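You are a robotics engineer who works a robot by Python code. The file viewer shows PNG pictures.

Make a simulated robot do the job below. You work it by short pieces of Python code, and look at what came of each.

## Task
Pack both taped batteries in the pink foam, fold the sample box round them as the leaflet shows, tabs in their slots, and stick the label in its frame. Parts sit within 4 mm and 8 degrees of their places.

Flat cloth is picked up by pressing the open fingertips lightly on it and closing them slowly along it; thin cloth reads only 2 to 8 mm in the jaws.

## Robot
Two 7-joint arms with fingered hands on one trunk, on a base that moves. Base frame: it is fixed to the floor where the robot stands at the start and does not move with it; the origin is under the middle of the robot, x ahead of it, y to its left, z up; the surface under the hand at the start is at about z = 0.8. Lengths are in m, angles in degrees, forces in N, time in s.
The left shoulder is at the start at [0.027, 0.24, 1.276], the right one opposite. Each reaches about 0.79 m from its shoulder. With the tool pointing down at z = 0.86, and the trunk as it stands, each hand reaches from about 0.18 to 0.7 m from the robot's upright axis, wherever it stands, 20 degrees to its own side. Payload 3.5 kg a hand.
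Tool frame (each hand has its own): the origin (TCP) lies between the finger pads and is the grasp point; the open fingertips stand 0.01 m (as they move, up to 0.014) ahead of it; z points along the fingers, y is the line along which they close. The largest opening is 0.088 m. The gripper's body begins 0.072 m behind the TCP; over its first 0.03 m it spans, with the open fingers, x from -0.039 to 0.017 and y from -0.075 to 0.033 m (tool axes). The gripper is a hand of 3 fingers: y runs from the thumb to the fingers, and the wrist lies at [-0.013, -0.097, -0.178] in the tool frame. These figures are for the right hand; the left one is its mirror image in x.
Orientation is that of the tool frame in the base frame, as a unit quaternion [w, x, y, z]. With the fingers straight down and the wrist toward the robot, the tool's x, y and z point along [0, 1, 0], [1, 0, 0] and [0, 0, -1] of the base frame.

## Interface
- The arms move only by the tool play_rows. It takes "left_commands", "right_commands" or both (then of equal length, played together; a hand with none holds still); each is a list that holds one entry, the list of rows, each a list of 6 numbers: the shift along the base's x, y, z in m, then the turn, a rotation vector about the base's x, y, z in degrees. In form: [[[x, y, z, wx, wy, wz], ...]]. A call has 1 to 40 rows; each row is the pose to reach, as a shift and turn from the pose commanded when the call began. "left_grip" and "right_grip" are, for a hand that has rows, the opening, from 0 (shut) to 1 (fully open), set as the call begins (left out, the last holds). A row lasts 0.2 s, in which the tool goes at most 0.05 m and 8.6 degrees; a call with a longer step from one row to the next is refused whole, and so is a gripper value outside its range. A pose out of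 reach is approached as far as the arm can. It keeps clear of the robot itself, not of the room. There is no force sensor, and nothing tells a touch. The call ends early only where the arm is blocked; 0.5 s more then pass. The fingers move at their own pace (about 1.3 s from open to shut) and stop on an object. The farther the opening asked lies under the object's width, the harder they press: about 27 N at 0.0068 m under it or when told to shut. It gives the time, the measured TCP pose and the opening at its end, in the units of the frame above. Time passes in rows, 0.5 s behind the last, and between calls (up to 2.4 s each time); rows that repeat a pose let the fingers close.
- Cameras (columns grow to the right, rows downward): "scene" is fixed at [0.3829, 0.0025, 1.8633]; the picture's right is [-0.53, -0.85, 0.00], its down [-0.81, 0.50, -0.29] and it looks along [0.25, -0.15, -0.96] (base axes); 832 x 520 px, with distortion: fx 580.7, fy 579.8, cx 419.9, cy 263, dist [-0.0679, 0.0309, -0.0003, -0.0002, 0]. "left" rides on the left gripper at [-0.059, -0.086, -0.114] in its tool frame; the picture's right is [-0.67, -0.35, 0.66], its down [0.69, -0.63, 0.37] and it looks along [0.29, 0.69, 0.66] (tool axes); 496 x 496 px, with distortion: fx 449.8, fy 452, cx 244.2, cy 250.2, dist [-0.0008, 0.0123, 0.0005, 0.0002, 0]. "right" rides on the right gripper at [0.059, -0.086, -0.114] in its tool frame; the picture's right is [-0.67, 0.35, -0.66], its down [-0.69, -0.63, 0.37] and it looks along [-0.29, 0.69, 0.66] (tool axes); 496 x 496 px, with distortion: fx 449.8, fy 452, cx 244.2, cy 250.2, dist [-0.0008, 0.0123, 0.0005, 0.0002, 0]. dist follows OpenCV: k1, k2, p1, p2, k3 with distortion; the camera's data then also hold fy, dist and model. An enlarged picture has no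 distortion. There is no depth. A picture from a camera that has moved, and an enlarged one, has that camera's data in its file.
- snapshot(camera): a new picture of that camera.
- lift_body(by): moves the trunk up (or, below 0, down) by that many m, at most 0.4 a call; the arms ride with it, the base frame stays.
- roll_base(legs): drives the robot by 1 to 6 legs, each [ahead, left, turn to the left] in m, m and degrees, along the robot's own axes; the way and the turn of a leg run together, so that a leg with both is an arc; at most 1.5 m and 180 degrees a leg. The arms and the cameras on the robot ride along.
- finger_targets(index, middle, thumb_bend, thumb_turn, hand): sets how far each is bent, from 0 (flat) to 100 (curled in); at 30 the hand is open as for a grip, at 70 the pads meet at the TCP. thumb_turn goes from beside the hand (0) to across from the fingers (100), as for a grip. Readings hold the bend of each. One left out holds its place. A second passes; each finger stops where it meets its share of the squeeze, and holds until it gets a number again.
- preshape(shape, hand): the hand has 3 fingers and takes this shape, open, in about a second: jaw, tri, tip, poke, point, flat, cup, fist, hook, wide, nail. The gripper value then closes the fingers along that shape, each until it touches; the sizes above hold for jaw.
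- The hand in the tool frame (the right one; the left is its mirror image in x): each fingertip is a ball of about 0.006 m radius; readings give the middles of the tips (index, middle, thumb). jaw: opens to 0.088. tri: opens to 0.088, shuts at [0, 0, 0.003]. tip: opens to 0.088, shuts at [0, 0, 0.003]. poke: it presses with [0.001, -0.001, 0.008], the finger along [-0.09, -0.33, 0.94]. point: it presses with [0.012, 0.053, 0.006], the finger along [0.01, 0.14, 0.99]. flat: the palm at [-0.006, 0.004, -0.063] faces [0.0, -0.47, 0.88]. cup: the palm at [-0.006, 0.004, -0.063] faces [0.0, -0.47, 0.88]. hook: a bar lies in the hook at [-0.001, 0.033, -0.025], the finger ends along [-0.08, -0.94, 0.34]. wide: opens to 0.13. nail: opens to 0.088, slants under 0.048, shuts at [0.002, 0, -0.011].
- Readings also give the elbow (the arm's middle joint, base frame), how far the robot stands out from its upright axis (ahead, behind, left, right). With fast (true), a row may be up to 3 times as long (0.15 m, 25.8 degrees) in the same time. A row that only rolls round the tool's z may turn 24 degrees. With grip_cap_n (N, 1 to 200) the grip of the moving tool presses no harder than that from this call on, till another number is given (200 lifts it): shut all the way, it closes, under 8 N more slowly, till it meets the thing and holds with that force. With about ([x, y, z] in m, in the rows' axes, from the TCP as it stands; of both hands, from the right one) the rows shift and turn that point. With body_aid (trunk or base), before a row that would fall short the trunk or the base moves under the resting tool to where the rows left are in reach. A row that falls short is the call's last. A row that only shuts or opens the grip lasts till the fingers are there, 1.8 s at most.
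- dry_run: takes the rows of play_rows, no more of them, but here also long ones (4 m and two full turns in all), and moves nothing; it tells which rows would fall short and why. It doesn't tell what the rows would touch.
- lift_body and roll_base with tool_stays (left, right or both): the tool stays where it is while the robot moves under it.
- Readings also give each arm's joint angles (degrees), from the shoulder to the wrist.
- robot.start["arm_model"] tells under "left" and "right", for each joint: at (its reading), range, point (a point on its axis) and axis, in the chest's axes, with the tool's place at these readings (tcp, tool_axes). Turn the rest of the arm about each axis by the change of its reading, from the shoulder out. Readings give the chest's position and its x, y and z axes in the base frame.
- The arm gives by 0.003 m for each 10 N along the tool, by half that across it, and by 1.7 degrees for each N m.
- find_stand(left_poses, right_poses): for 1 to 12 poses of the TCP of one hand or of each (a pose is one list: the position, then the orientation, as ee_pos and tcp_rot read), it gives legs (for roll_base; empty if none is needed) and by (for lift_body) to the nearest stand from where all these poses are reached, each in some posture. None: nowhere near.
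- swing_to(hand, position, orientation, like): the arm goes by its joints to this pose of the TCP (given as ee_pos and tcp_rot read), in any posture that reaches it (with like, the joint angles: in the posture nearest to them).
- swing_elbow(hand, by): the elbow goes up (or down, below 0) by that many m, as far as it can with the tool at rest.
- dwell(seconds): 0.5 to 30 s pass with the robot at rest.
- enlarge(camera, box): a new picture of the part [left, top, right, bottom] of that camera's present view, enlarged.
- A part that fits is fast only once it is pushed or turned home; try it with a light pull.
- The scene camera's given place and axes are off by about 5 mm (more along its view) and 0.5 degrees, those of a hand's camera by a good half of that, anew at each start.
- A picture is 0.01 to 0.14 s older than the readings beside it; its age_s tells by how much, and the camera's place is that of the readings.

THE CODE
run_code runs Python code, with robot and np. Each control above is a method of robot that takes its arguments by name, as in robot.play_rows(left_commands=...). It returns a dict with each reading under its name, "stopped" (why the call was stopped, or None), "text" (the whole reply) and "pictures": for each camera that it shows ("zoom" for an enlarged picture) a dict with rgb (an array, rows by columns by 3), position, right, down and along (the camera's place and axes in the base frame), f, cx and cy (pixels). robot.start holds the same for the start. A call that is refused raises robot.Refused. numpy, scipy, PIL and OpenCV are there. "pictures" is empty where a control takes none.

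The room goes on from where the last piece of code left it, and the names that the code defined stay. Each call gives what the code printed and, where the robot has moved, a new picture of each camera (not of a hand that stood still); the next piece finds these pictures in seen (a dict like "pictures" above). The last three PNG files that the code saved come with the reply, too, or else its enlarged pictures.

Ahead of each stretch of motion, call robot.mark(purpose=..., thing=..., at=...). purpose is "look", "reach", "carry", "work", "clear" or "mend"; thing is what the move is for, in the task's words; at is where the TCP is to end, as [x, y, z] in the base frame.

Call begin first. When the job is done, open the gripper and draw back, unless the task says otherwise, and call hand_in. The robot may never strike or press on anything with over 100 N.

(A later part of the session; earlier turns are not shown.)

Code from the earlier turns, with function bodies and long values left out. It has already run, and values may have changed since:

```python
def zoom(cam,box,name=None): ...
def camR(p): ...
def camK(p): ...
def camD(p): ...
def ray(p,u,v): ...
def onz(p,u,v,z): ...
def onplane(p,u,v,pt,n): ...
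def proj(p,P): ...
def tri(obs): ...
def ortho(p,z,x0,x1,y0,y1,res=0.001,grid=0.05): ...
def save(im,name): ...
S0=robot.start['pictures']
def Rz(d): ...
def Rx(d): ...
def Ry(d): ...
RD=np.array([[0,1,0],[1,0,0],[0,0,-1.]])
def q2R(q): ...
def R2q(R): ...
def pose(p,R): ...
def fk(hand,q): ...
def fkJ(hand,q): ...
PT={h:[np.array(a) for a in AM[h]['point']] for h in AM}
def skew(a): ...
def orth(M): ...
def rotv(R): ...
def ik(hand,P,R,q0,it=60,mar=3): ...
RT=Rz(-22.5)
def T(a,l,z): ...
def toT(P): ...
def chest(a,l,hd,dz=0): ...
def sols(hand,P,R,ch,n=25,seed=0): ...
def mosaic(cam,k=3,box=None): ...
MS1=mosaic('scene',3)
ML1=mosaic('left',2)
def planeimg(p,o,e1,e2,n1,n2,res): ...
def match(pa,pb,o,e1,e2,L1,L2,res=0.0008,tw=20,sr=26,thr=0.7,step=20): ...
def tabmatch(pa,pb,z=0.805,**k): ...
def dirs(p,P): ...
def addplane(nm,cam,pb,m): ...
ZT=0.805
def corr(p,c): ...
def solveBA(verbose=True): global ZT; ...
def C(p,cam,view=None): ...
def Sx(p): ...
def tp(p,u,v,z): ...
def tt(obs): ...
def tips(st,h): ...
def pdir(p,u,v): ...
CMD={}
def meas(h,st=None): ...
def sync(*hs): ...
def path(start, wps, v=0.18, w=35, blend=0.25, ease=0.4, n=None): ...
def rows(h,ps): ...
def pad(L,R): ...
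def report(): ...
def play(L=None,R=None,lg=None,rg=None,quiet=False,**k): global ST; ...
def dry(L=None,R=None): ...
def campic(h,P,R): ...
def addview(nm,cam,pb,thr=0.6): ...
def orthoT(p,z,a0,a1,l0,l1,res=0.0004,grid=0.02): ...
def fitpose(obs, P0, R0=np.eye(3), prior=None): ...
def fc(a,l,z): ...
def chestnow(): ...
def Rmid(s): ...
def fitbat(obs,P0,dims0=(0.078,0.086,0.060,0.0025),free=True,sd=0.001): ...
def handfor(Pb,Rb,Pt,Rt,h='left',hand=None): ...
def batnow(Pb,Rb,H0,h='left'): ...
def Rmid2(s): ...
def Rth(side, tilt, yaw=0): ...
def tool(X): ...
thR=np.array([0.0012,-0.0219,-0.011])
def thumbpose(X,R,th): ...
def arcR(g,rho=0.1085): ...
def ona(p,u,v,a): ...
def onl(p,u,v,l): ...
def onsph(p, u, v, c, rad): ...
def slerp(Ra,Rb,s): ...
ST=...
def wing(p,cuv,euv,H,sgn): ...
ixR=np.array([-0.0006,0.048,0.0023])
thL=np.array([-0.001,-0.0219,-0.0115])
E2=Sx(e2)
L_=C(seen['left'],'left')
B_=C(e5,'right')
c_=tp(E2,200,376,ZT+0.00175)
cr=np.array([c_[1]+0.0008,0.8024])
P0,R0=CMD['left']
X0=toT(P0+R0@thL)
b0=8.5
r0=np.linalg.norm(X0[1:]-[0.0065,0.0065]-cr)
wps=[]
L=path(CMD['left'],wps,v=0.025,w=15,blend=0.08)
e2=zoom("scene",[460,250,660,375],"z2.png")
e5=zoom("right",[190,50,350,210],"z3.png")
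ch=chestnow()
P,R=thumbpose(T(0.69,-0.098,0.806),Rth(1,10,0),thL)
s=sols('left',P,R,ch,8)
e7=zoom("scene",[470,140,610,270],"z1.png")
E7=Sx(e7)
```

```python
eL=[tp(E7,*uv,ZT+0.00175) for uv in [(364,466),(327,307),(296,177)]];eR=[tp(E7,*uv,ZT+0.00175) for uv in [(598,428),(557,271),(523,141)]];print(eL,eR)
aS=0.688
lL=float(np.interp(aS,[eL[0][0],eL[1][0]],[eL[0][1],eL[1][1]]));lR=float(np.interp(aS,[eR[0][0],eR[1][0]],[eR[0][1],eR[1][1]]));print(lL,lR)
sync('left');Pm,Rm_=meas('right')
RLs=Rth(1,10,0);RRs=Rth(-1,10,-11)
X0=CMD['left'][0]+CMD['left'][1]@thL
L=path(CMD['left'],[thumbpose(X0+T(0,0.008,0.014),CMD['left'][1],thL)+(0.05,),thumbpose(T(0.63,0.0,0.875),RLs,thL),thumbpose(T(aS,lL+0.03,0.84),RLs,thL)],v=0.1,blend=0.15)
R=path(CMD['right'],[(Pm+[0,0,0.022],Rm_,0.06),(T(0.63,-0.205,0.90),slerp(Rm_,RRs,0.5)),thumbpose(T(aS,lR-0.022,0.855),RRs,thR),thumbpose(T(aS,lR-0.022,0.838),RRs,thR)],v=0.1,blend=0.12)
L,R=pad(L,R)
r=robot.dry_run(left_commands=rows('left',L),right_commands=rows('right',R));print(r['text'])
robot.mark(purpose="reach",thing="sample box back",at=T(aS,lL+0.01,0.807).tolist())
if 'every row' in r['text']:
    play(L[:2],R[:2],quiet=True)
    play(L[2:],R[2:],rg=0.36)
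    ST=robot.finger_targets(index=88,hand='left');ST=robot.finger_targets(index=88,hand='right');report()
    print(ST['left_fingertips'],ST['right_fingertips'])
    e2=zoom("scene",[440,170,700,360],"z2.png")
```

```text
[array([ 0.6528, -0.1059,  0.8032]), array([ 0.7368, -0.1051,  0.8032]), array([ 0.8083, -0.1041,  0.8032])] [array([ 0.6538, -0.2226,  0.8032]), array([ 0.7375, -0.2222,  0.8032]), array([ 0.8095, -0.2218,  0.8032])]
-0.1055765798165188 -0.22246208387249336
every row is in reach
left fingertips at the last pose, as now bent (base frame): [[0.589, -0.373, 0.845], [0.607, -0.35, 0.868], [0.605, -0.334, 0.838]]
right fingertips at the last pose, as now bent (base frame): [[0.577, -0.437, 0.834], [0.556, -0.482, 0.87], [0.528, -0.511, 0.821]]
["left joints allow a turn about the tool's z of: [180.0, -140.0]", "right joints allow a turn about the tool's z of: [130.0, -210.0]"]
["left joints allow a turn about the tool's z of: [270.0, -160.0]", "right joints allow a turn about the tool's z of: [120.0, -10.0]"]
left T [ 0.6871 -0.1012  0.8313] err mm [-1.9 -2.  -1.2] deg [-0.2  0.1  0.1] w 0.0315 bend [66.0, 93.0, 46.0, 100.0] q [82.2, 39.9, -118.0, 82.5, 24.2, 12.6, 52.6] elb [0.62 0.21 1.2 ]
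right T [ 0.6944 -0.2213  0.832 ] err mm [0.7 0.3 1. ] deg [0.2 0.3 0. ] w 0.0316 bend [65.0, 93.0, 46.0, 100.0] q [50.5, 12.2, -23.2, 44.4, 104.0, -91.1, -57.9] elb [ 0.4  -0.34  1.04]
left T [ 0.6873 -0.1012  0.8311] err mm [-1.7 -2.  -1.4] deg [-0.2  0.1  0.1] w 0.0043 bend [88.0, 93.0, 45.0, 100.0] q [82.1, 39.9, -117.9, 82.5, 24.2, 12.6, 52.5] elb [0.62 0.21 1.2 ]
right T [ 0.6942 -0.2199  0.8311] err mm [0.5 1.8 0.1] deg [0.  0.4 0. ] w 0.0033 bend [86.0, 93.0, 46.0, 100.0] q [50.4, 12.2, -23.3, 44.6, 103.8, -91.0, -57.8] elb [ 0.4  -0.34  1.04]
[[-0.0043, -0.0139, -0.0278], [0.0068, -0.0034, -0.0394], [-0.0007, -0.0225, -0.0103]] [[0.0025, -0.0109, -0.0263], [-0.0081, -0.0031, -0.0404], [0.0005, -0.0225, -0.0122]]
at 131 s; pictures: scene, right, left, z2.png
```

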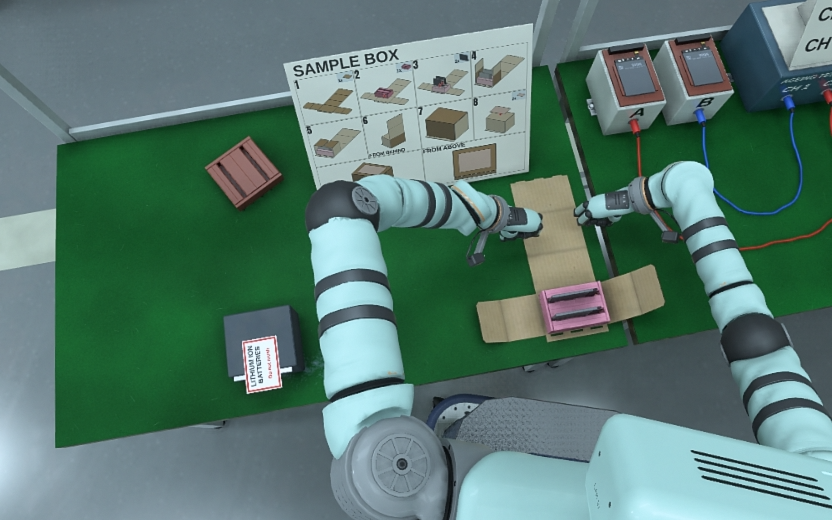

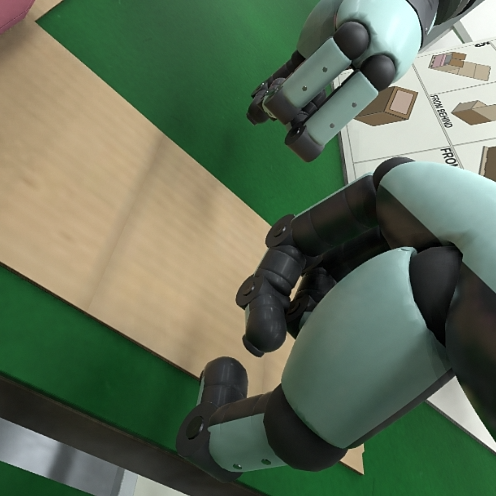

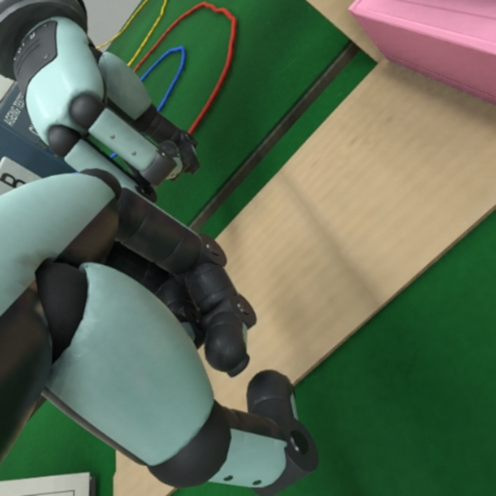

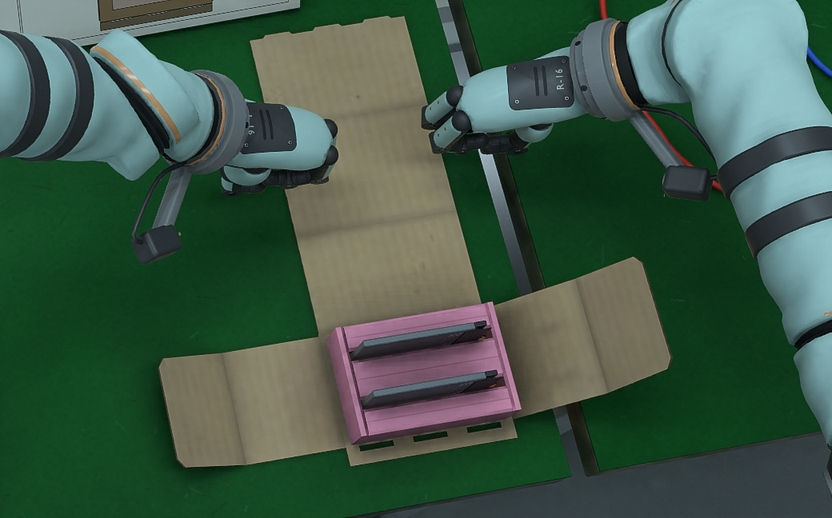

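```python
E2=Sx(e2);print('L wing',ona(E2,244,465,0.498),ona(E2,177,461,0.5055))
sync();thL=np.array([-0.001,-0.0222,-0.011]);thR=np.array([0.0008,-0.0225,-0.0113])
L=path(CMD['left'],[thumbpose(T(aS,lL+0.012,0.814),RLs,thL)+(0.05,),thumbpose(T(aS,lL+0.011,0.8062),RLs,thL)+(0.015,),thumbpose(T(aS,lL+0.003,0.806),RLs,thL)+(0.012,)],blend=0.08,n=11)
R=path(CMD['right'],[thumbpose(T(aS,lR-0.012,0.814),RRs,thR)+(0.05,),thumbpose(T(aS,lR-0.011,0.8062),RRs,thR)+(0.015,),thumbpose(T(aS,lR-0.003,0.806),RRs,thR)+(0.012,)],blend=0.08,n=11)
r=robot.dry_run(left_commands=rows('left',L),right_commands=rows('right',R));print(r['text'])
robot.mark(purpose="work",thing="sample box back",at=L[-1][0].tolist())
def thumbs(): print('thumbs',toT(meas('left')[0]+meas('left')[1]@thL),toT(tips(ST,'left'))[2],toT(meas('right')[0]+meas('right')[1]@thR),toT(tips(ST,'right'))[2])
if 'every row' in r['text']:
    play(L,R);thumbs()
    e1=zoom("left",[200,270,420,490],"z1.png");e3=zoom("right",[76,270,296,490],"z3.png")
```

```text
L wing [ 0.498  -0.0359  0.8046] [0.5055 0.0109 0.8209]
every row is in reach
left fingertips at the last pose, as now bent (base frame): [[0.592, -0.362, 0.823], [0.599, -0.374, 0.836], [0.597, -0.357, 0.805]]
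right fingertips at the last pose, as now bent (base frame): [[0.55, -0.464, 0.822], [0.563, -0.466, 0.837], [0.547, -0.473, 0.806]]
["left joints allow a turn about the tool's z of: [60.0, -160.0]", "right joints allow a turn about the tool's z of: [110.0, -10.0]"]
left T [ 0.6899 -0.1253  0.7998] err mm [0.9 1.  0.8] deg [ 0.3 -0.2  0.2] w 0.0043 bend [88.0, 93.0, 44.0, 100.0] q [79.0, 32.4, -118.1, 72.6, 23.9, 14.7, 53.0] elb [0.62 0.17 1.18]
right T [ 0.692  -0.204   0.7984] err mm [-1.4 -2.1 -0.4] deg [-0.1 -0.   0.3] w 0.0044 bend [88.0, 93.0, 44.0, 100.0] q [51.6, 8.2, -23.0, 35.6, 101.0, -85.9, -65.9] elb [ 0.41 -0.32  1.05]
thumbs [ 0.6888 -0.1016  0.8069] [ 0.6892 -0.0999  0.8059] [ 0.6867 -0.2276  0.8056] [ 0.6869 -0.2278  0.8065]
at 133 s; pictures: scene, right, left, z1.png, z3.png
```

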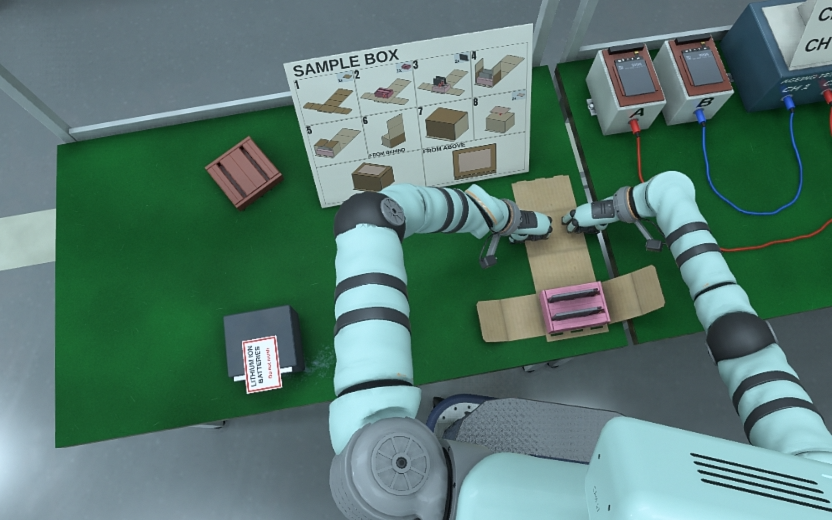

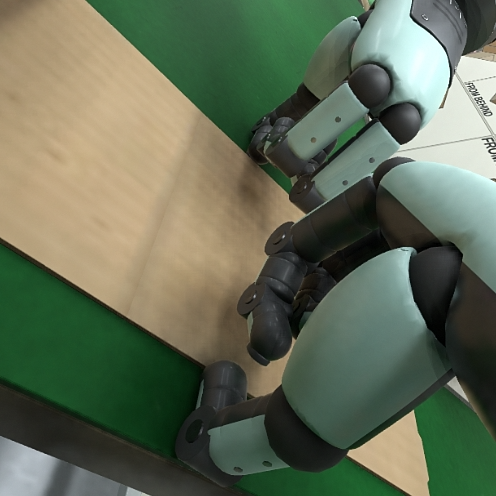

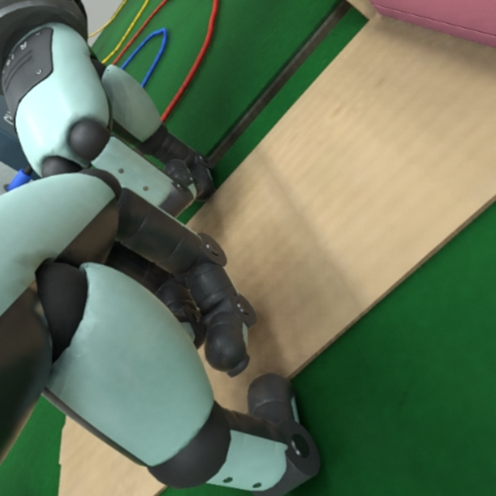

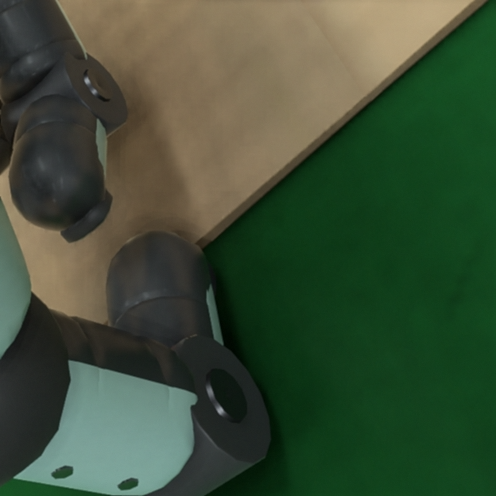

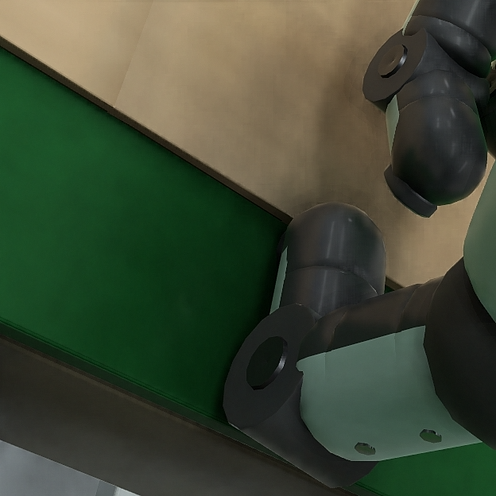

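```python
HB=np.array([0.5805,0.8024])
XL=toT(CMD['left'][0]+CMD['left'][1]@thL);XR=toT(CMD['right'][0]+CMD['right'][1]@thR)
def striparc(X,g,dl,Rh,th,roll):
    v=np.array([X[0],X[2]])-HB;c,s=np.cos(np.radians(g)),np.sin(np.radians(g))
    v=np.array([c*v[0]-s*v[1],s*v[0]+c*v[1]])+HB
    return thumbpose(T(v[0],X[1]+dl,v[1]),RT@Ry(-roll)@RT.T@Rh,th)
L=path(CMD['left'],[striparc(XL,0.3,-0.001,RLs,thL,0)+(0.005,),striparc(XL,8,-0.001,RLs,thL,4)+(0.018,)],blend=0.05,n=7)
R=path(CMD['right'],[striparc(XR,0.3,0.001,RRs,thR,0)+(0.005,),striparc(XR,8,0.001,RRs,thR,4)+(0.018,)],blend=0.05,n=7)
robot.mark(purpose="work",thing="sample box back",at=L[-1][0].tolist())
play(L,R);thumbs()
```

```text
["left joints allow a turn about the tool's z of: [80.0, -160.0]", "right joints allow a turn about the tool's z of: [100.0, -20.0]"]
left T [ 0.6887 -0.1265  0.8128] err mm [ 0.8  0.9 -1.2] deg [0.1 0.  0. ] w 0.0058 bend [88.0, 93.0, 43.0, 100.0] q [78.6, 35.6, -114.1, 78.5, 24.1, 7.4, 51.1] elb [0.62 0.19 1.18]
right T [ 0.6928 -0.2027  0.813 ] err mm [ 0.5 -1.8 -1.1] deg [0.1 0.1 0.2] w 0.0056 bend [88.0, 93.0, 43.0, 100.0] q [46.9, 10.7, -23.4, 47.5, 99.8, -85.3, -62.7] elb [ 0.39 -0.34  1.03]
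thumbs [ 0.6872 -0.1027  0.8197] [ 0.6877 -0.101   0.8188] [ 0.687  -0.2263  0.8198] [ 0.6856 -0.2276  0.8185]
at 135 s; pictures: scene, right, left
```

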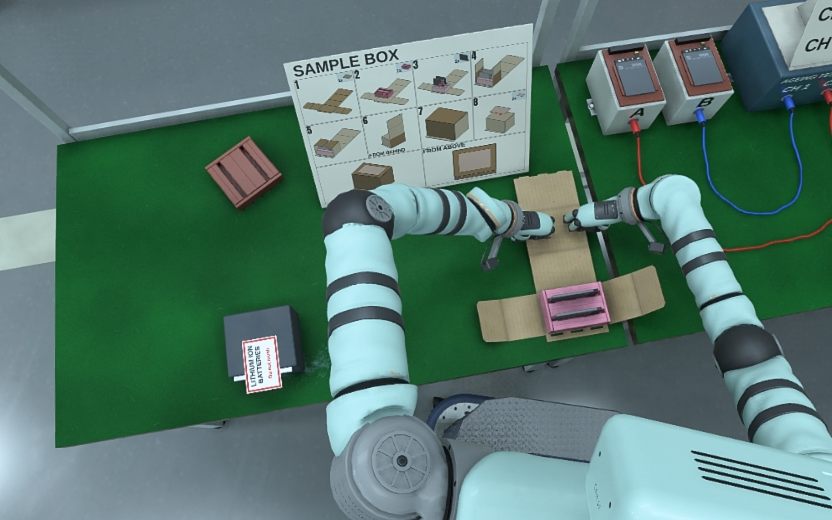

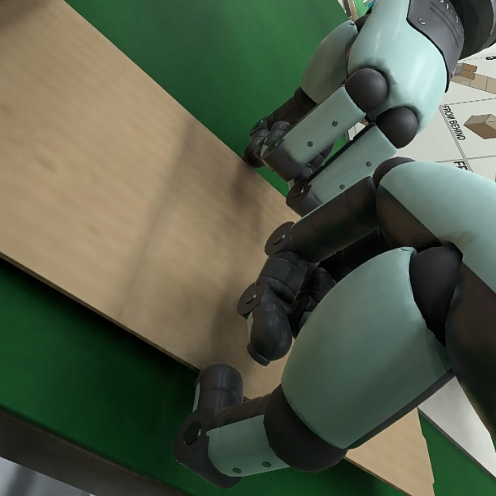

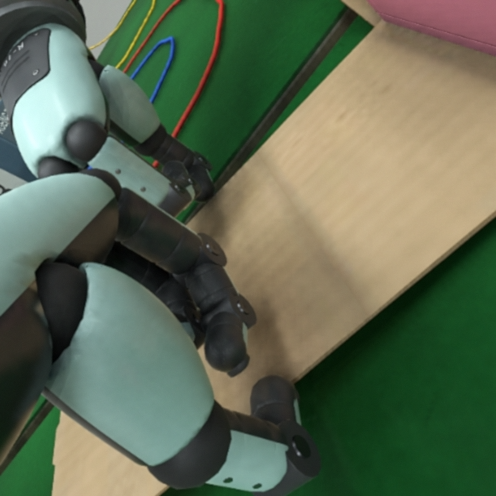

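```python
sch=[(14,5),(20,6.5),(30,10),(45,18),(60,28)]
L=path(CMD['left'],[striparc(XL,g,-0.0013,RLs,thL,ro) for g,ro in sch],v=0.05,blend=0.15,n=13)
R=path(CMD['right'],[striparc(XR,g,0.0013,RRs,thR,ro) for g,ro in sch],v=0.05,blend=0.15,n=13)
r=robot.dry_run(left_commands=rows('left',L),right_commands=rows('right',R));print(r['text'])
print(np.round([toT(campic('right',*p)['position']) for p in R[::2]],3).tolist())
robot.mark(purpose="work",thing="sample box back",at=L[-1][0].tolist())
if 'every row' in r['text']:
    play(L,R);thumbs()
    e2=zoom("scene",[440,170,700,360],"z2.png")
```

```text
every row is in reach
left fingertips at the last pose, as now bent (base frame): [[0.531, -0.338, 0.911], [0.531, -0.348, 0.927], [0.545, -0.336, 0.896]]
right fingertips at the last pose, as now bent (base frame): [[0.488, -0.441, 0.913], [0.496, -0.437, 0.93], [0.495, -0.451, 0.896]]
[[0.607, -0.292, 0.908], [0.601, -0.292, 0.92], [0.589, -0.292, 0.932], [0.573, -0.292, 0.94], [0.555, -0.292, 0.944], [0.534, -0.292, 0.944], [0.525, -0.292, 0.943]]
["left joints allow a turn about the tool's z of: [110.0, -120.0]", "right joints allow a turn about the tool's z of: [60.0, -290.0]"]
left T [ 0.6351 -0.1268  0.89  ] err mm [-0.2  0.8 -1.6] deg [ 0.3 -0.1 -0. ] w 0.0059 bend [88.0, 93.0, 43.0, 100.0] q [70.6, 46.3, -96.2, 113.0, 16.0, -40.8, 54.8] elb [0.61 0.25 1.17]
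right T [ 0.6373 -0.2045  0.8919] err mm [-2.  -3.9 -1.6] deg [-0.2  0.1  0. ] w 0.0056 bend [88.0, 93.0, 43.0, 100.0] q [24.9, 20.1, -21.0, 95.7, 90.5, -77.5, -59.9] elb [ 0.27 -0.38  0.97]
thumbs [ 0.6309 -0.1031  0.8958] [ 0.6319 -0.1012  0.8944] [ 0.6291 -0.228   0.8959] [ 0.6303 -0.2295  0.8952]
at 138 s; pictures: scene, right, left, z2.png
```

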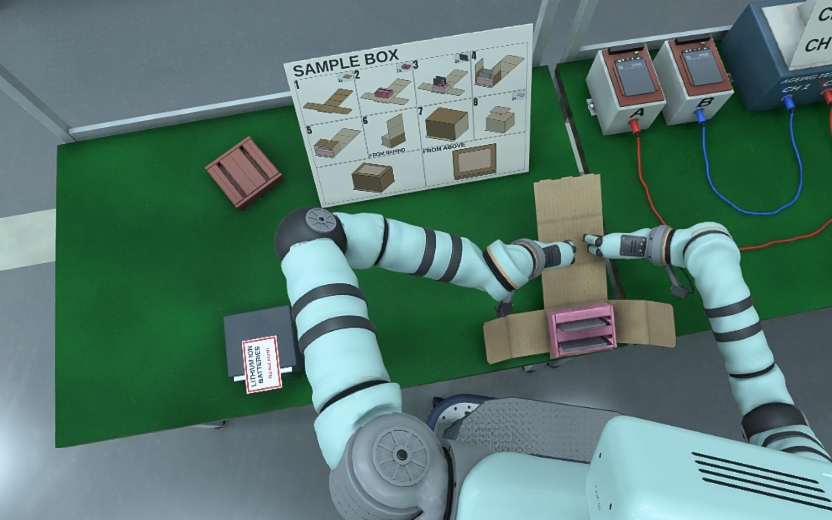

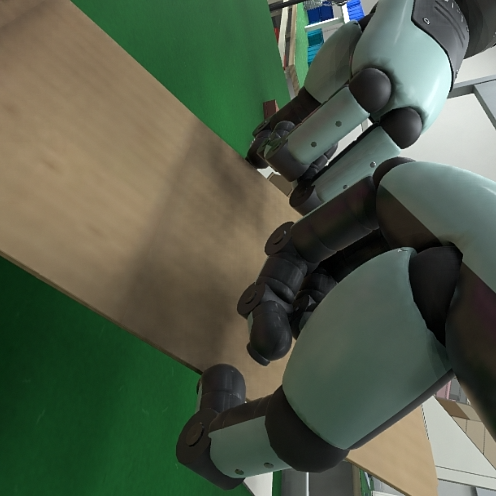

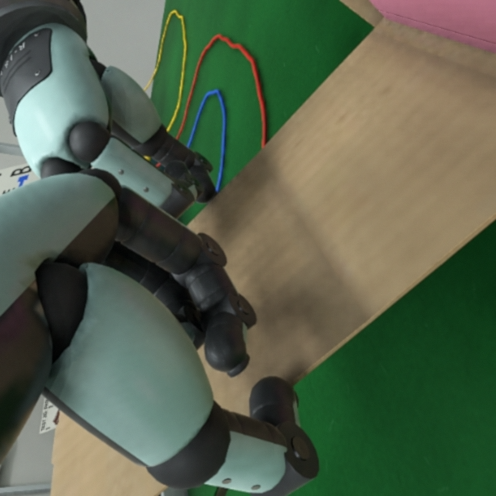

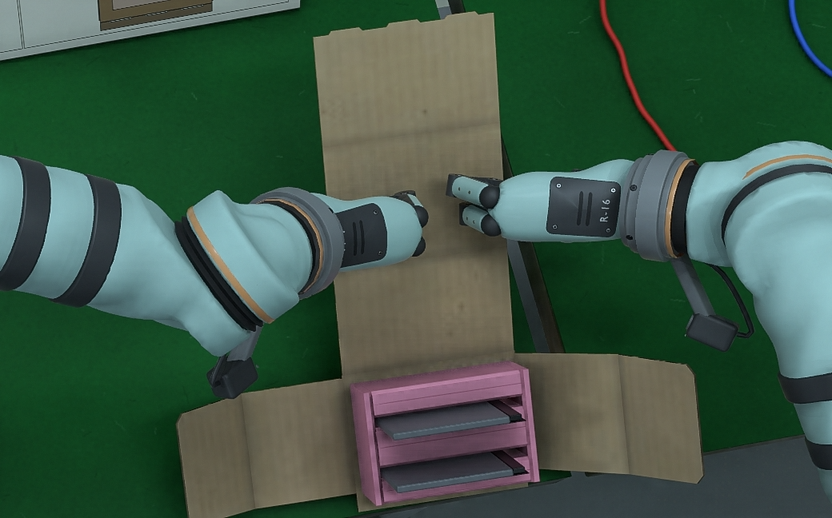

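```python
e4=zoom("scene",[520,280,660,380],"z3.png");E4=Sx(e4);E2=Sx(e2)
e1=zoom("left",[330,0,496,166],"z1.png")
L_=C(seen['left'],'left')
print('back hinge L',tt([(E2,342,378),(L_,497,222)]) if 0 else '')
print('lid crease',onl(E2,335,282,-0.1065),'front crease',onl(E2,323,148,-0.1055),'end',onl(E2,314,38,-0.105),'hinge',onl(E2,342,378,-0.107),'lip',onl(E2,359,512,-0.109))
print('hinge R',tt([(E2,514,353),(L_,375,27)]))
```

```text
back hinge L 
lid crease [ 0.5969 -0.1065  0.879 ] front crease [ 0.6731 -0.1055  0.9293] end [ 0.7323 -0.105   0.9695] hinge [ 0.5407 -0.107   0.8381] lip [ 0.4555 -0.109   0.7934]
hinge R (array([ 0.5395, -0.2262,  0.8358]), np.float64(0.19))
at 138 s; pictures: z3.png, z1.png
```

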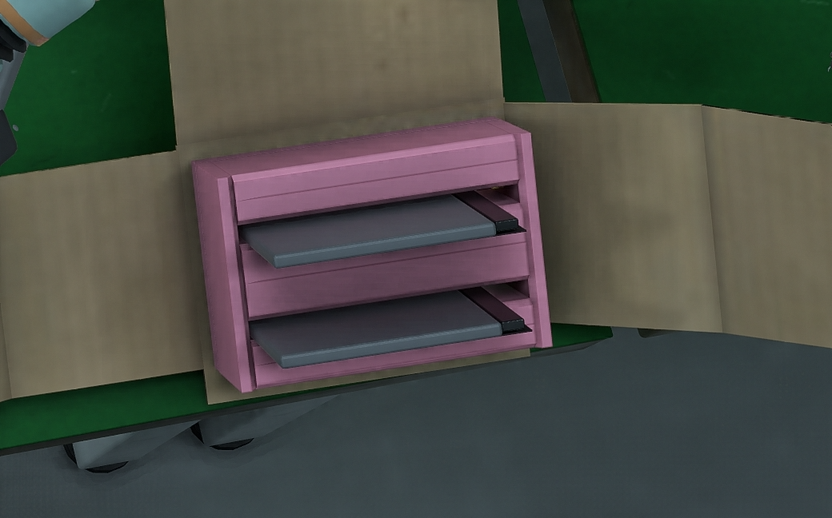

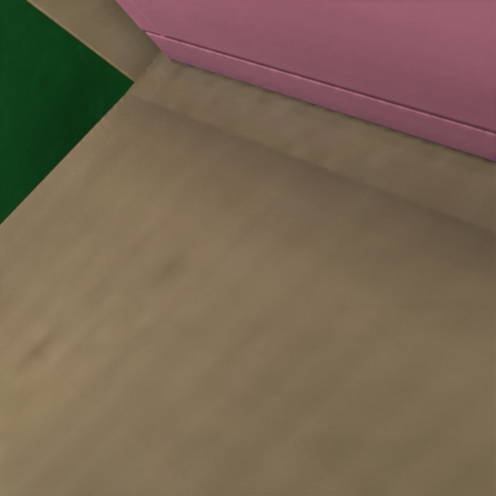

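```python
e5=zoom("right",[220,105,303,188],"z1.png");e6=zoom("left",[155,135,238,218],"z2.png")
e7_=zoom("right",[165,340,248,423],"z3.png")
```

```text
at 138 s; pictures: z1.png, z2.png, z3.png
```

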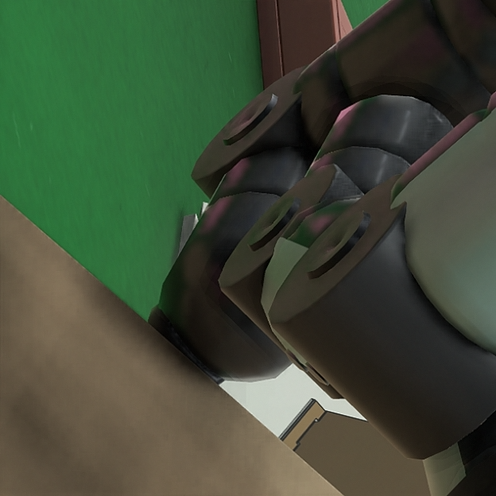

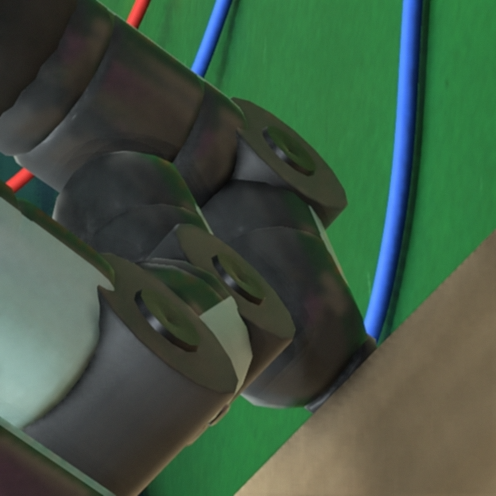

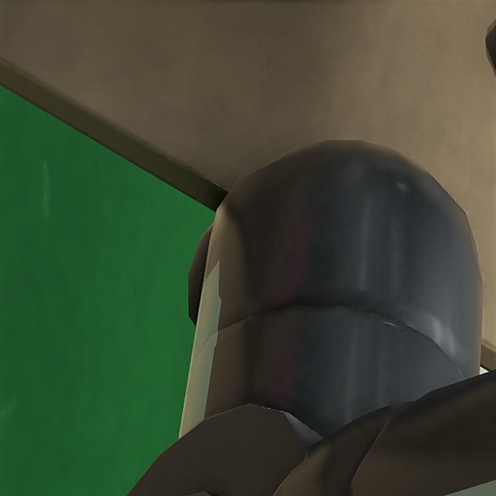

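```python
XL1=toT(CMD['left'][0]+CMD['left'][1]@thL);XR1=toT(CMD['right'][0]+CMD['right'][1]@thR)
def chain(u,phi,alip): 
    t=np.radians(22*u);p=np.radians(phi);return np.array([alip+0.094*np.cos(t)+0.108*np.cos(p),0.8024+0.094*np.sin(t)+0.108*np.sin(p)])
c0=chain(1,31.5,0.453);off=np.array([XL1[0],XL1[2]])-c0;print(c0,off)
sch=[(0.85,28.6,0.461,24.5),(0.6,23.7,0.466,19),(0.3,17.9,0.468,12),(0,12,0.468,6),(0,3,0.468,0)]
def wp(X,Rh,th):
    out=[]
    for u,phi,al,ro in sch:
        c=chain(u,phi,al)+off*u;out.append(thumbpose(T(c[0],X[1],c[1]),RT@Ry(-ro)@RT.T@Rh,th))
    return out
L=path(CMD['left'],wp(XL1,RLs,thL),v=0.04,blend=0.15,n=15);R=path(CMD['right'],wp(XR1,RRs,thR),v=0.04,blend=0.15,n=15)
robot.mark(purpose="mend",thing="sample box",at=L[-1][0].tolist())
play(L,R);thumbs()
e2=zoom("scene",[440,170,700,360],"z2.png");e4=zoom("scene",[525,280,635,360],"z3.png")
```

```text
[0.6322 0.894 ] [-0.0011  0.0033]
["left joints allow a turn about the tool's z of: [80.0, -160.0]", "right joints allow a turn about the tool's z of: [100.0, -20.0]"]
left T [ 0.6717 -0.1281  0.8003] err mm [ 0.9 -0.4 -0.8] deg [-0.2 -0.1 -0.3] w 0.0042 bend [88.0, 93.0, 45.0, 100.0] q [78.0, 34.0, -115.7, 77.5, 25.2, 10.6, 51.3] elb [0.61 0.18 1.17]
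right T [ 0.6743 -0.2025  0.8003] err mm [-0.9 -1.8 -0.5] deg [-0.1  0.   0. ] w 0.004 bend [88.0, 93.0, 45.0, 100.0] q [45.6, 11.4, -25.7, 48.4, 101.0, -86.4, -59.3] elb [ 0.38 -0.34  1.03]
thumbs [ 0.6709 -0.1043  0.8072] [ 0.6711 -0.1034  0.8071] [ 0.6689 -0.226   0.8075] [ 0.6692 -0.2263  0.8079]
at 141 s; pictures: scene, right, left, z2.png, z3.png
```

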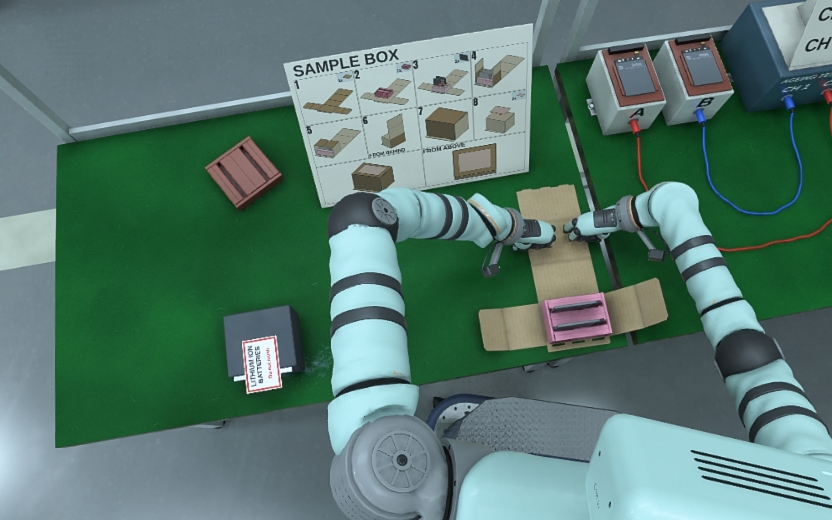

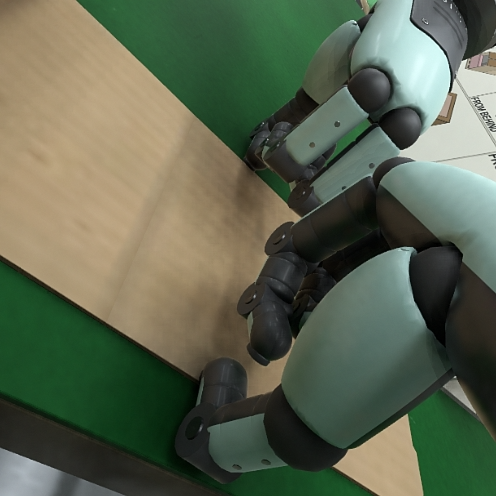

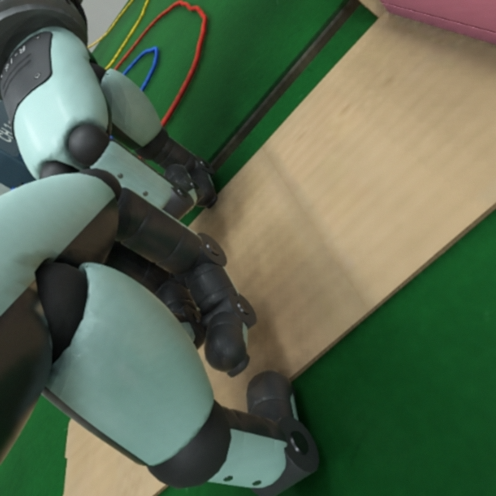

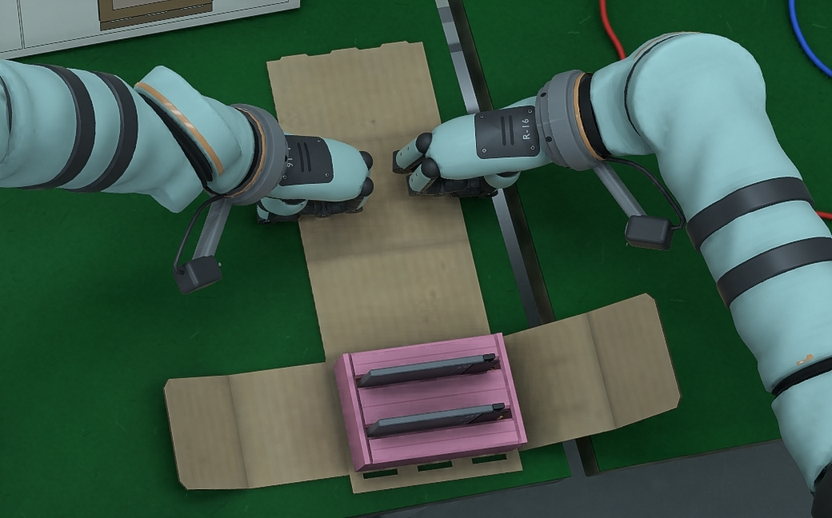

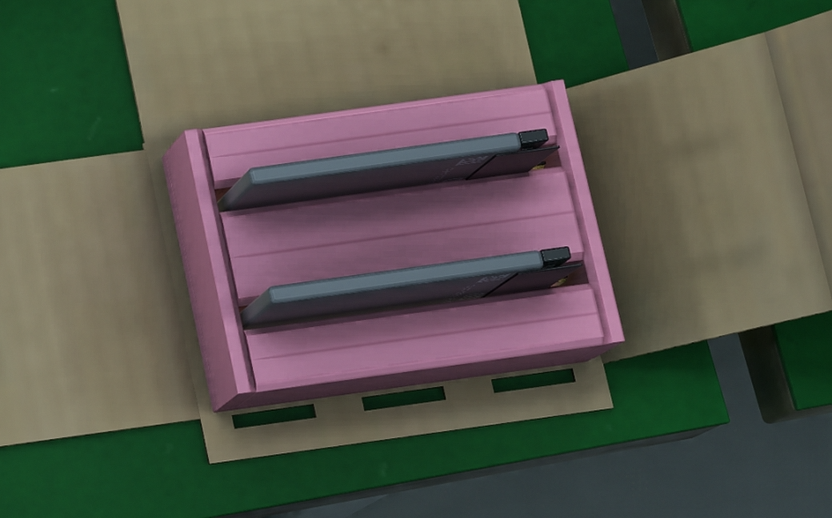

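```python
E4=Sx(e4);E2=Sx(e2);zc=ZT+0.00175
lipL,lipR,bL,wL=[tp(E4,*uv,zc) for uv in [(210,463),(613,407),(143,149),(200,418)]];print(lipL,lipR,bL,wL)
print('slots',tp(E4,232,416,zc),tp(E4,574,368,zc))
print('foam',[tp(E4,*uv,ZT+0.036) for uv in [(186,130),(563,80),(624,341),(239,394)]],[tp(E4,*uv,zc) for uv in [(164,158),(215,412)]])
bt=[tp(E4,*uv,0.8675) for uv in [(253,176),(518,142)]];print('B',bt)
print('far',tp(E2,267,61,zc),tp(E2,423,42,zc))
print('Lwing',ona(E2,246,487,wL[0]),ona(E2,177,482,wL[0]+0.0075),'Rwing',ona(E2,617,428,wL[0]+0.001),ona(E2,680,398,wL[0]+0.009))
L_=C(seen['left'],'left')
```

```text
[ 0.4672 -0.1057  0.8032] [ 0.4647 -0.2232  0.8032] [ 0.56   -0.1066  0.8032] [ 0.4802 -0.1058  0.8032]
slots [ 0.4793 -0.1149  0.8032] [ 0.4774 -0.215   0.8032]
foam [array([ 0.5568, -0.1117,  0.8375]), array([ 0.5542, -0.2208,  0.8375]), array([ 0.4786, -0.219 ,  0.8375]), array([ 0.4809, -0.1098,  0.8375])] [array([ 0.5564, -0.1121,  0.8032]), array([ 0.4812, -0.1104,  0.8032])]
B [array([ 0.5353, -0.1196,  0.8675]), array([ 0.5331, -0.1936,  0.8675])]
far [ 0.7902 -0.1131  0.8032] [ 0.7868 -0.2305  0.8032]
Lwing [ 0.4802 -0.0304  0.8274] [0.4877 0.0172 0.8498] Rwing [ 0.4812 -0.2889  0.817 ] [ 0.4892 -0.3188  0.8562]
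at 141 s; pictures: none, as the robot has not moved
```

```python
def setbox(lipL,lipR):
    global BO,RBX
    d=np.array(lipL[:2])-np.array(lipR[:2]);yaw=np.degrees(np.arctan2(-d[0],d[1]))
    Rb_=Rz(yaw);c=(np.array(lipL)+np.array(lipR))/2;c[2]=0
    BO=RT@(c+Rb_@[0.0528,0,0]);RBX=RT@Rb_;print('box centre',toT(BO),'yaw',yaw)
def Bx(x,y,z): return BO+RBX@np.array([x,y,z])
def toB(P): return (np.array(P)-BO)@RBX
def onx(p,u,v,x): return toB(onplane(p,u,v,Bx(x,0,0),RBX[:,0]))
def ony(p,u,v,y): return toB(onplane(p,u,v,Bx(0,y,0),RBX[:,1]))
def bz(p,u,v,z): return toB(onz(p,u,v,z))
setbox(lipL,lipR)
print(toB(RT@bL),toB(RT@wL),[toB(RT@b) for b in bt])
print('Lwing',onx(E2,246,487,-0.040),onx(E2,177,482,-0.0325),'Rwing',onx(E2,617,428,-0.040),onx(E2,680,398,-0.0325))
def RthB(side,tilt,yaw=0): return RBX@Rz(-side*90+yaw)@Ry(-tilt)@RD
RRh=RthB(-1,-5,2);RLn=RthB(1,20,3)
xB=toB(RT@bt[0])[0]
Pl,Rl=CMD['left'];Pr,Rr=CMD['right']
L1=path(CMD['left'],[(Pl+T(0,0.012,0.002),Rl,0.04),(Pl+T(0,0.03,0.04),Rl)],v=0.1,blend=0.12)
R1=path(CMD['right'],[(Pr+T(0,-0.012,0.002),Rr,0.04),(Pr+T(0,-0.015,0.05),Rr)],v=0.1,blend=0.12)
robot.mark(purpose="clear",thing="sample box back",at=L1[-1][0].tolist())
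play(L1,R1,quiet=True);sync()
L=path(CMD['left'],[thumbpose(Bx(0.06,0.19,0.865),RLn,thL),thumbpose(Bx(0.0,0.196,0.85),RLn,thL),thumbpose(Bx(0.0,0.196,0.812),RLn,thL)+(0.06,)],v=0.13,blend=0.15)
R=path(CMD['right'],[thumbpose(Bx(0.11,-0.0,0.895),RRh,ixR),thumbpose(Bx(xB,0.005,0.897),RRh,ixR),thumbpose(Bx(xB,0.005,0.879),RRh,ixR)+(0.04,)],v=0.12,blend=0.12)
L,R=pad(L,R)
r=robot.dry_run(left_commands=rows('left',L),right_commands=rows('right',R));print(r['text'])
robot.mark(purpose="reach",thing="sample box left side",at=L[-1][0].tolist())
if 'every row' in r['text']:
    play(L,R,lg=0.36,rg=1.0);print(toB(tips(ST,'left')),toB(tips(ST,'right')))
    e2=zoom("scene",[450,260,690,380],"z2.png")
```

```text
box centre [ 0.5187 -0.1656  0.    ] yaw -1.2005748785807269
[0.04   0.0598 0.8032] [-0.0398  0.059   0.8032] [array([0.0156, 0.0464, 0.8675]), array([ 0.015 , -0.0277,  0.8675])]
Lwing [-0.04    0.1326  0.8168] [-0.0325  0.18    0.8326] Rwing [-0.04   -0.1082  0.8555] [-0.0325 -0.1344  0.8988]
["left joints allow a turn about the tool's z of: [270.0, -150.0]", "right joints allow a turn about the tool's z of: [120.0, -30.0]"]
every row is in reach
left fingertips at the last pose, as now bent (base frame): [[0.492, -0.171, 0.831], [0.5, -0.181, 0.846], [0.496, -0.17, 0.812]]
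right fingertips at the last pose, as now bent (base frame): [[0.408, -0.407, 0.916], [0.423, -0.4, 0.926], [0.406, -0.418, 0.9]]
["left joints allow a turn about the tool's z of: [230.0, -110.0]", "right joints allow a turn about the tool's z of: [130.0, -220.0]"]
left T [0.524  0.007  0.8108] err mm [-0.6  1.2  1.5] deg [0.1 0.  0.1] w 0.0316 bend [65.0, 93.0, 47.0, 100.0] q [35.5, 64.8, -83.4, 116.5, 11.9, -3.3, 34.0] elb [0.51 0.39 1.11]
right T [ 0.5357 -0.2086  0.8857] err mm [ 1.2 -0.   0.2] deg [0.2 0.  0. ] w 0.0877 bend [31.0, 93.0, 30.0, 97.0] q [34.3, 30.7, -36.4, 103.7, 105.0, -106.1, -20.7] elb [ 0.31 -0.43  1.01]
[[ 0.002   0.1558  0.8285]
 [ 0.0076  0.1896  0.8467]
 [-0.001   0.1974  0.814 ]] [[ 0.0162  0.0058  0.8793]
 [ 0.0259 -0.042   0.9262]
 [ 0.0202 -0.0923  0.8891]]
at 146 s; pictures: scene, right, left, z2.png
```

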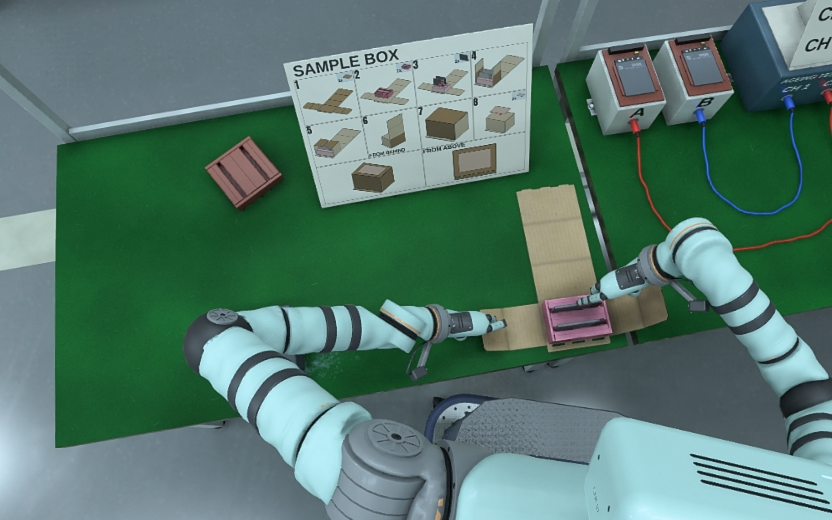

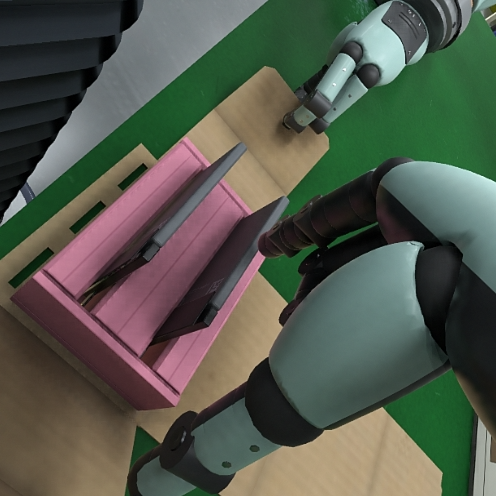

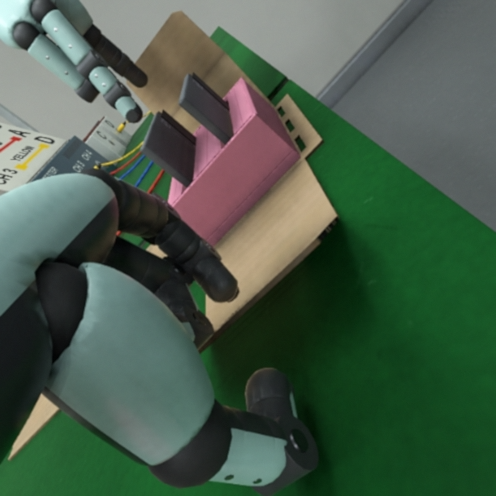

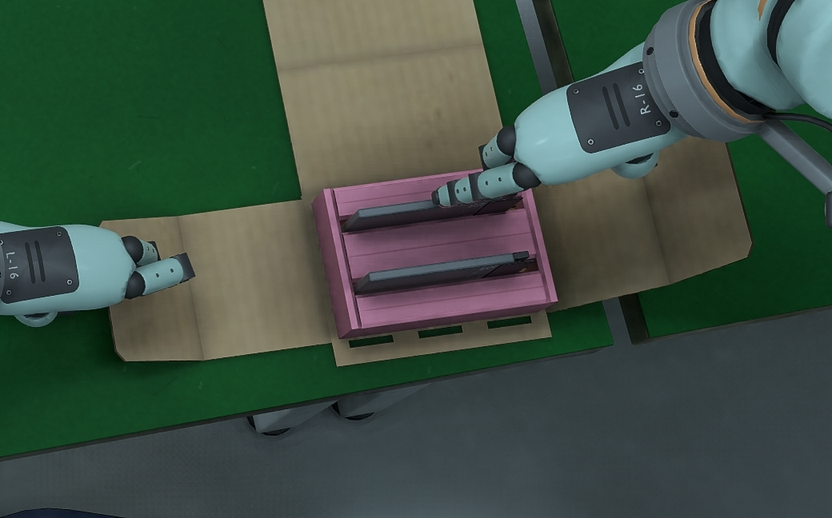

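```python
E2=Sx(e2);L_=C(seen['left'],'left');B_=C(seen['right'],'right')
print(toB(tri([(E2,114,349),(B_,276,69)])[0]),toB(tri([(E2,203,360),(L_,338,219),(B_,214,107)])[0]),bz(E2,441,198,0.879))
sync()
def arcS(side,g,rho=0.108,x=0.0): return Bx(x,side*(0.059+rho*np.cos(np.radians(g))),0.8024+rho*np.sin(np.radians(g)))
R=path(CMD['right'],[(CMD['right'][0]+RBX@[-0.001,0,-0.0095],None)],v=0.02)
L=path(CMD['left'],[thumbpose(Bx(0,0.185,0.8105),RLn,thL),thumbpose(Bx(0,0.168,0.8105),RLn,thL)],v=0.03,blend=0.1)
robot.mark(purpose="reach",thing="sample box left side",at=L[-1][0].tolist())
play(L,R);print(toB(tips(ST,'right'))[0])
L=path(CMD['left'],[thumbpose(arcS(1,g),RthB(1,20+15*g/95,3),thL) for g in (12,20,30,40,50,60,70,80,90)],v=0.07,w=20,blend=0.08)
robot.mark(purpose="work",thing="sample box left side",at=L[-1][0].tolist())
play(L)
e2=zoom("scene",[480,260,690,380],"z2.png")
```

```text
[-0.0302  0.1789  0.8303] [-0.0397  0.1302  0.8031] [0.0157 0.0068 0.879 ]
["left joints allow a turn about the tool's z of: [190.0, -110.0]", "right joints allow a turn about the tool's z of: [130.0, -220.0]"]
left T [ 0.5248 -0.0215  0.8062] err mm [ 0.7  0.7 -1.6] deg [ 0.2 -0.1  0.1] w 0.0316 bend [65.0, 93.0, 47.0, 100.0] q [37.2, 59.8, -83.6, 114.9, 13.7, -7.6, 35.5] elb [0.52 0.38 1.1 ]
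right T [ 0.5339 -0.2085  0.8779] err mm [-0.7  0.   1.7] deg [ 0.4 -0.   0. ] w 0.0879 bend [30.0, 93.0, 30.0, 97.0] q [33.3, 30.3, -36.4, 103.0, 103.9, -105.4, -22.3] elb [ 0.3  -0.42  1.01]
[0.0135 0.0061 0.8719]
["left joints allow a turn about the tool's z of: [170.0, -90.0]"]
left T [ 0.5229 -0.1313  0.9139] err mm [ 1.2 -0.2  0.1] deg [0.3 0.1 0.1] w 0.0317 bend [65.0, 93.0, 46.0, 100.0] q [39.6, 50.0, -72.5, 120.8, 17.2, -14.7, 40.0] elb [0.53 0.33 1.07]
right T [ 0.5339 -0.2086  0.8779] err mm [-0.8 -0.   1.7] deg [ 0.4 -0.   0. ] w 0.0875 bend [29.0, 93.0, 30.0, 97.0] q [33.3, 30.3, -36.4, 103.0, 103.9, -105.4, -22.3] elb [ 0.3  -0.42  1.01]
at 151 s; pictures: scene, right, left, z2.png
```

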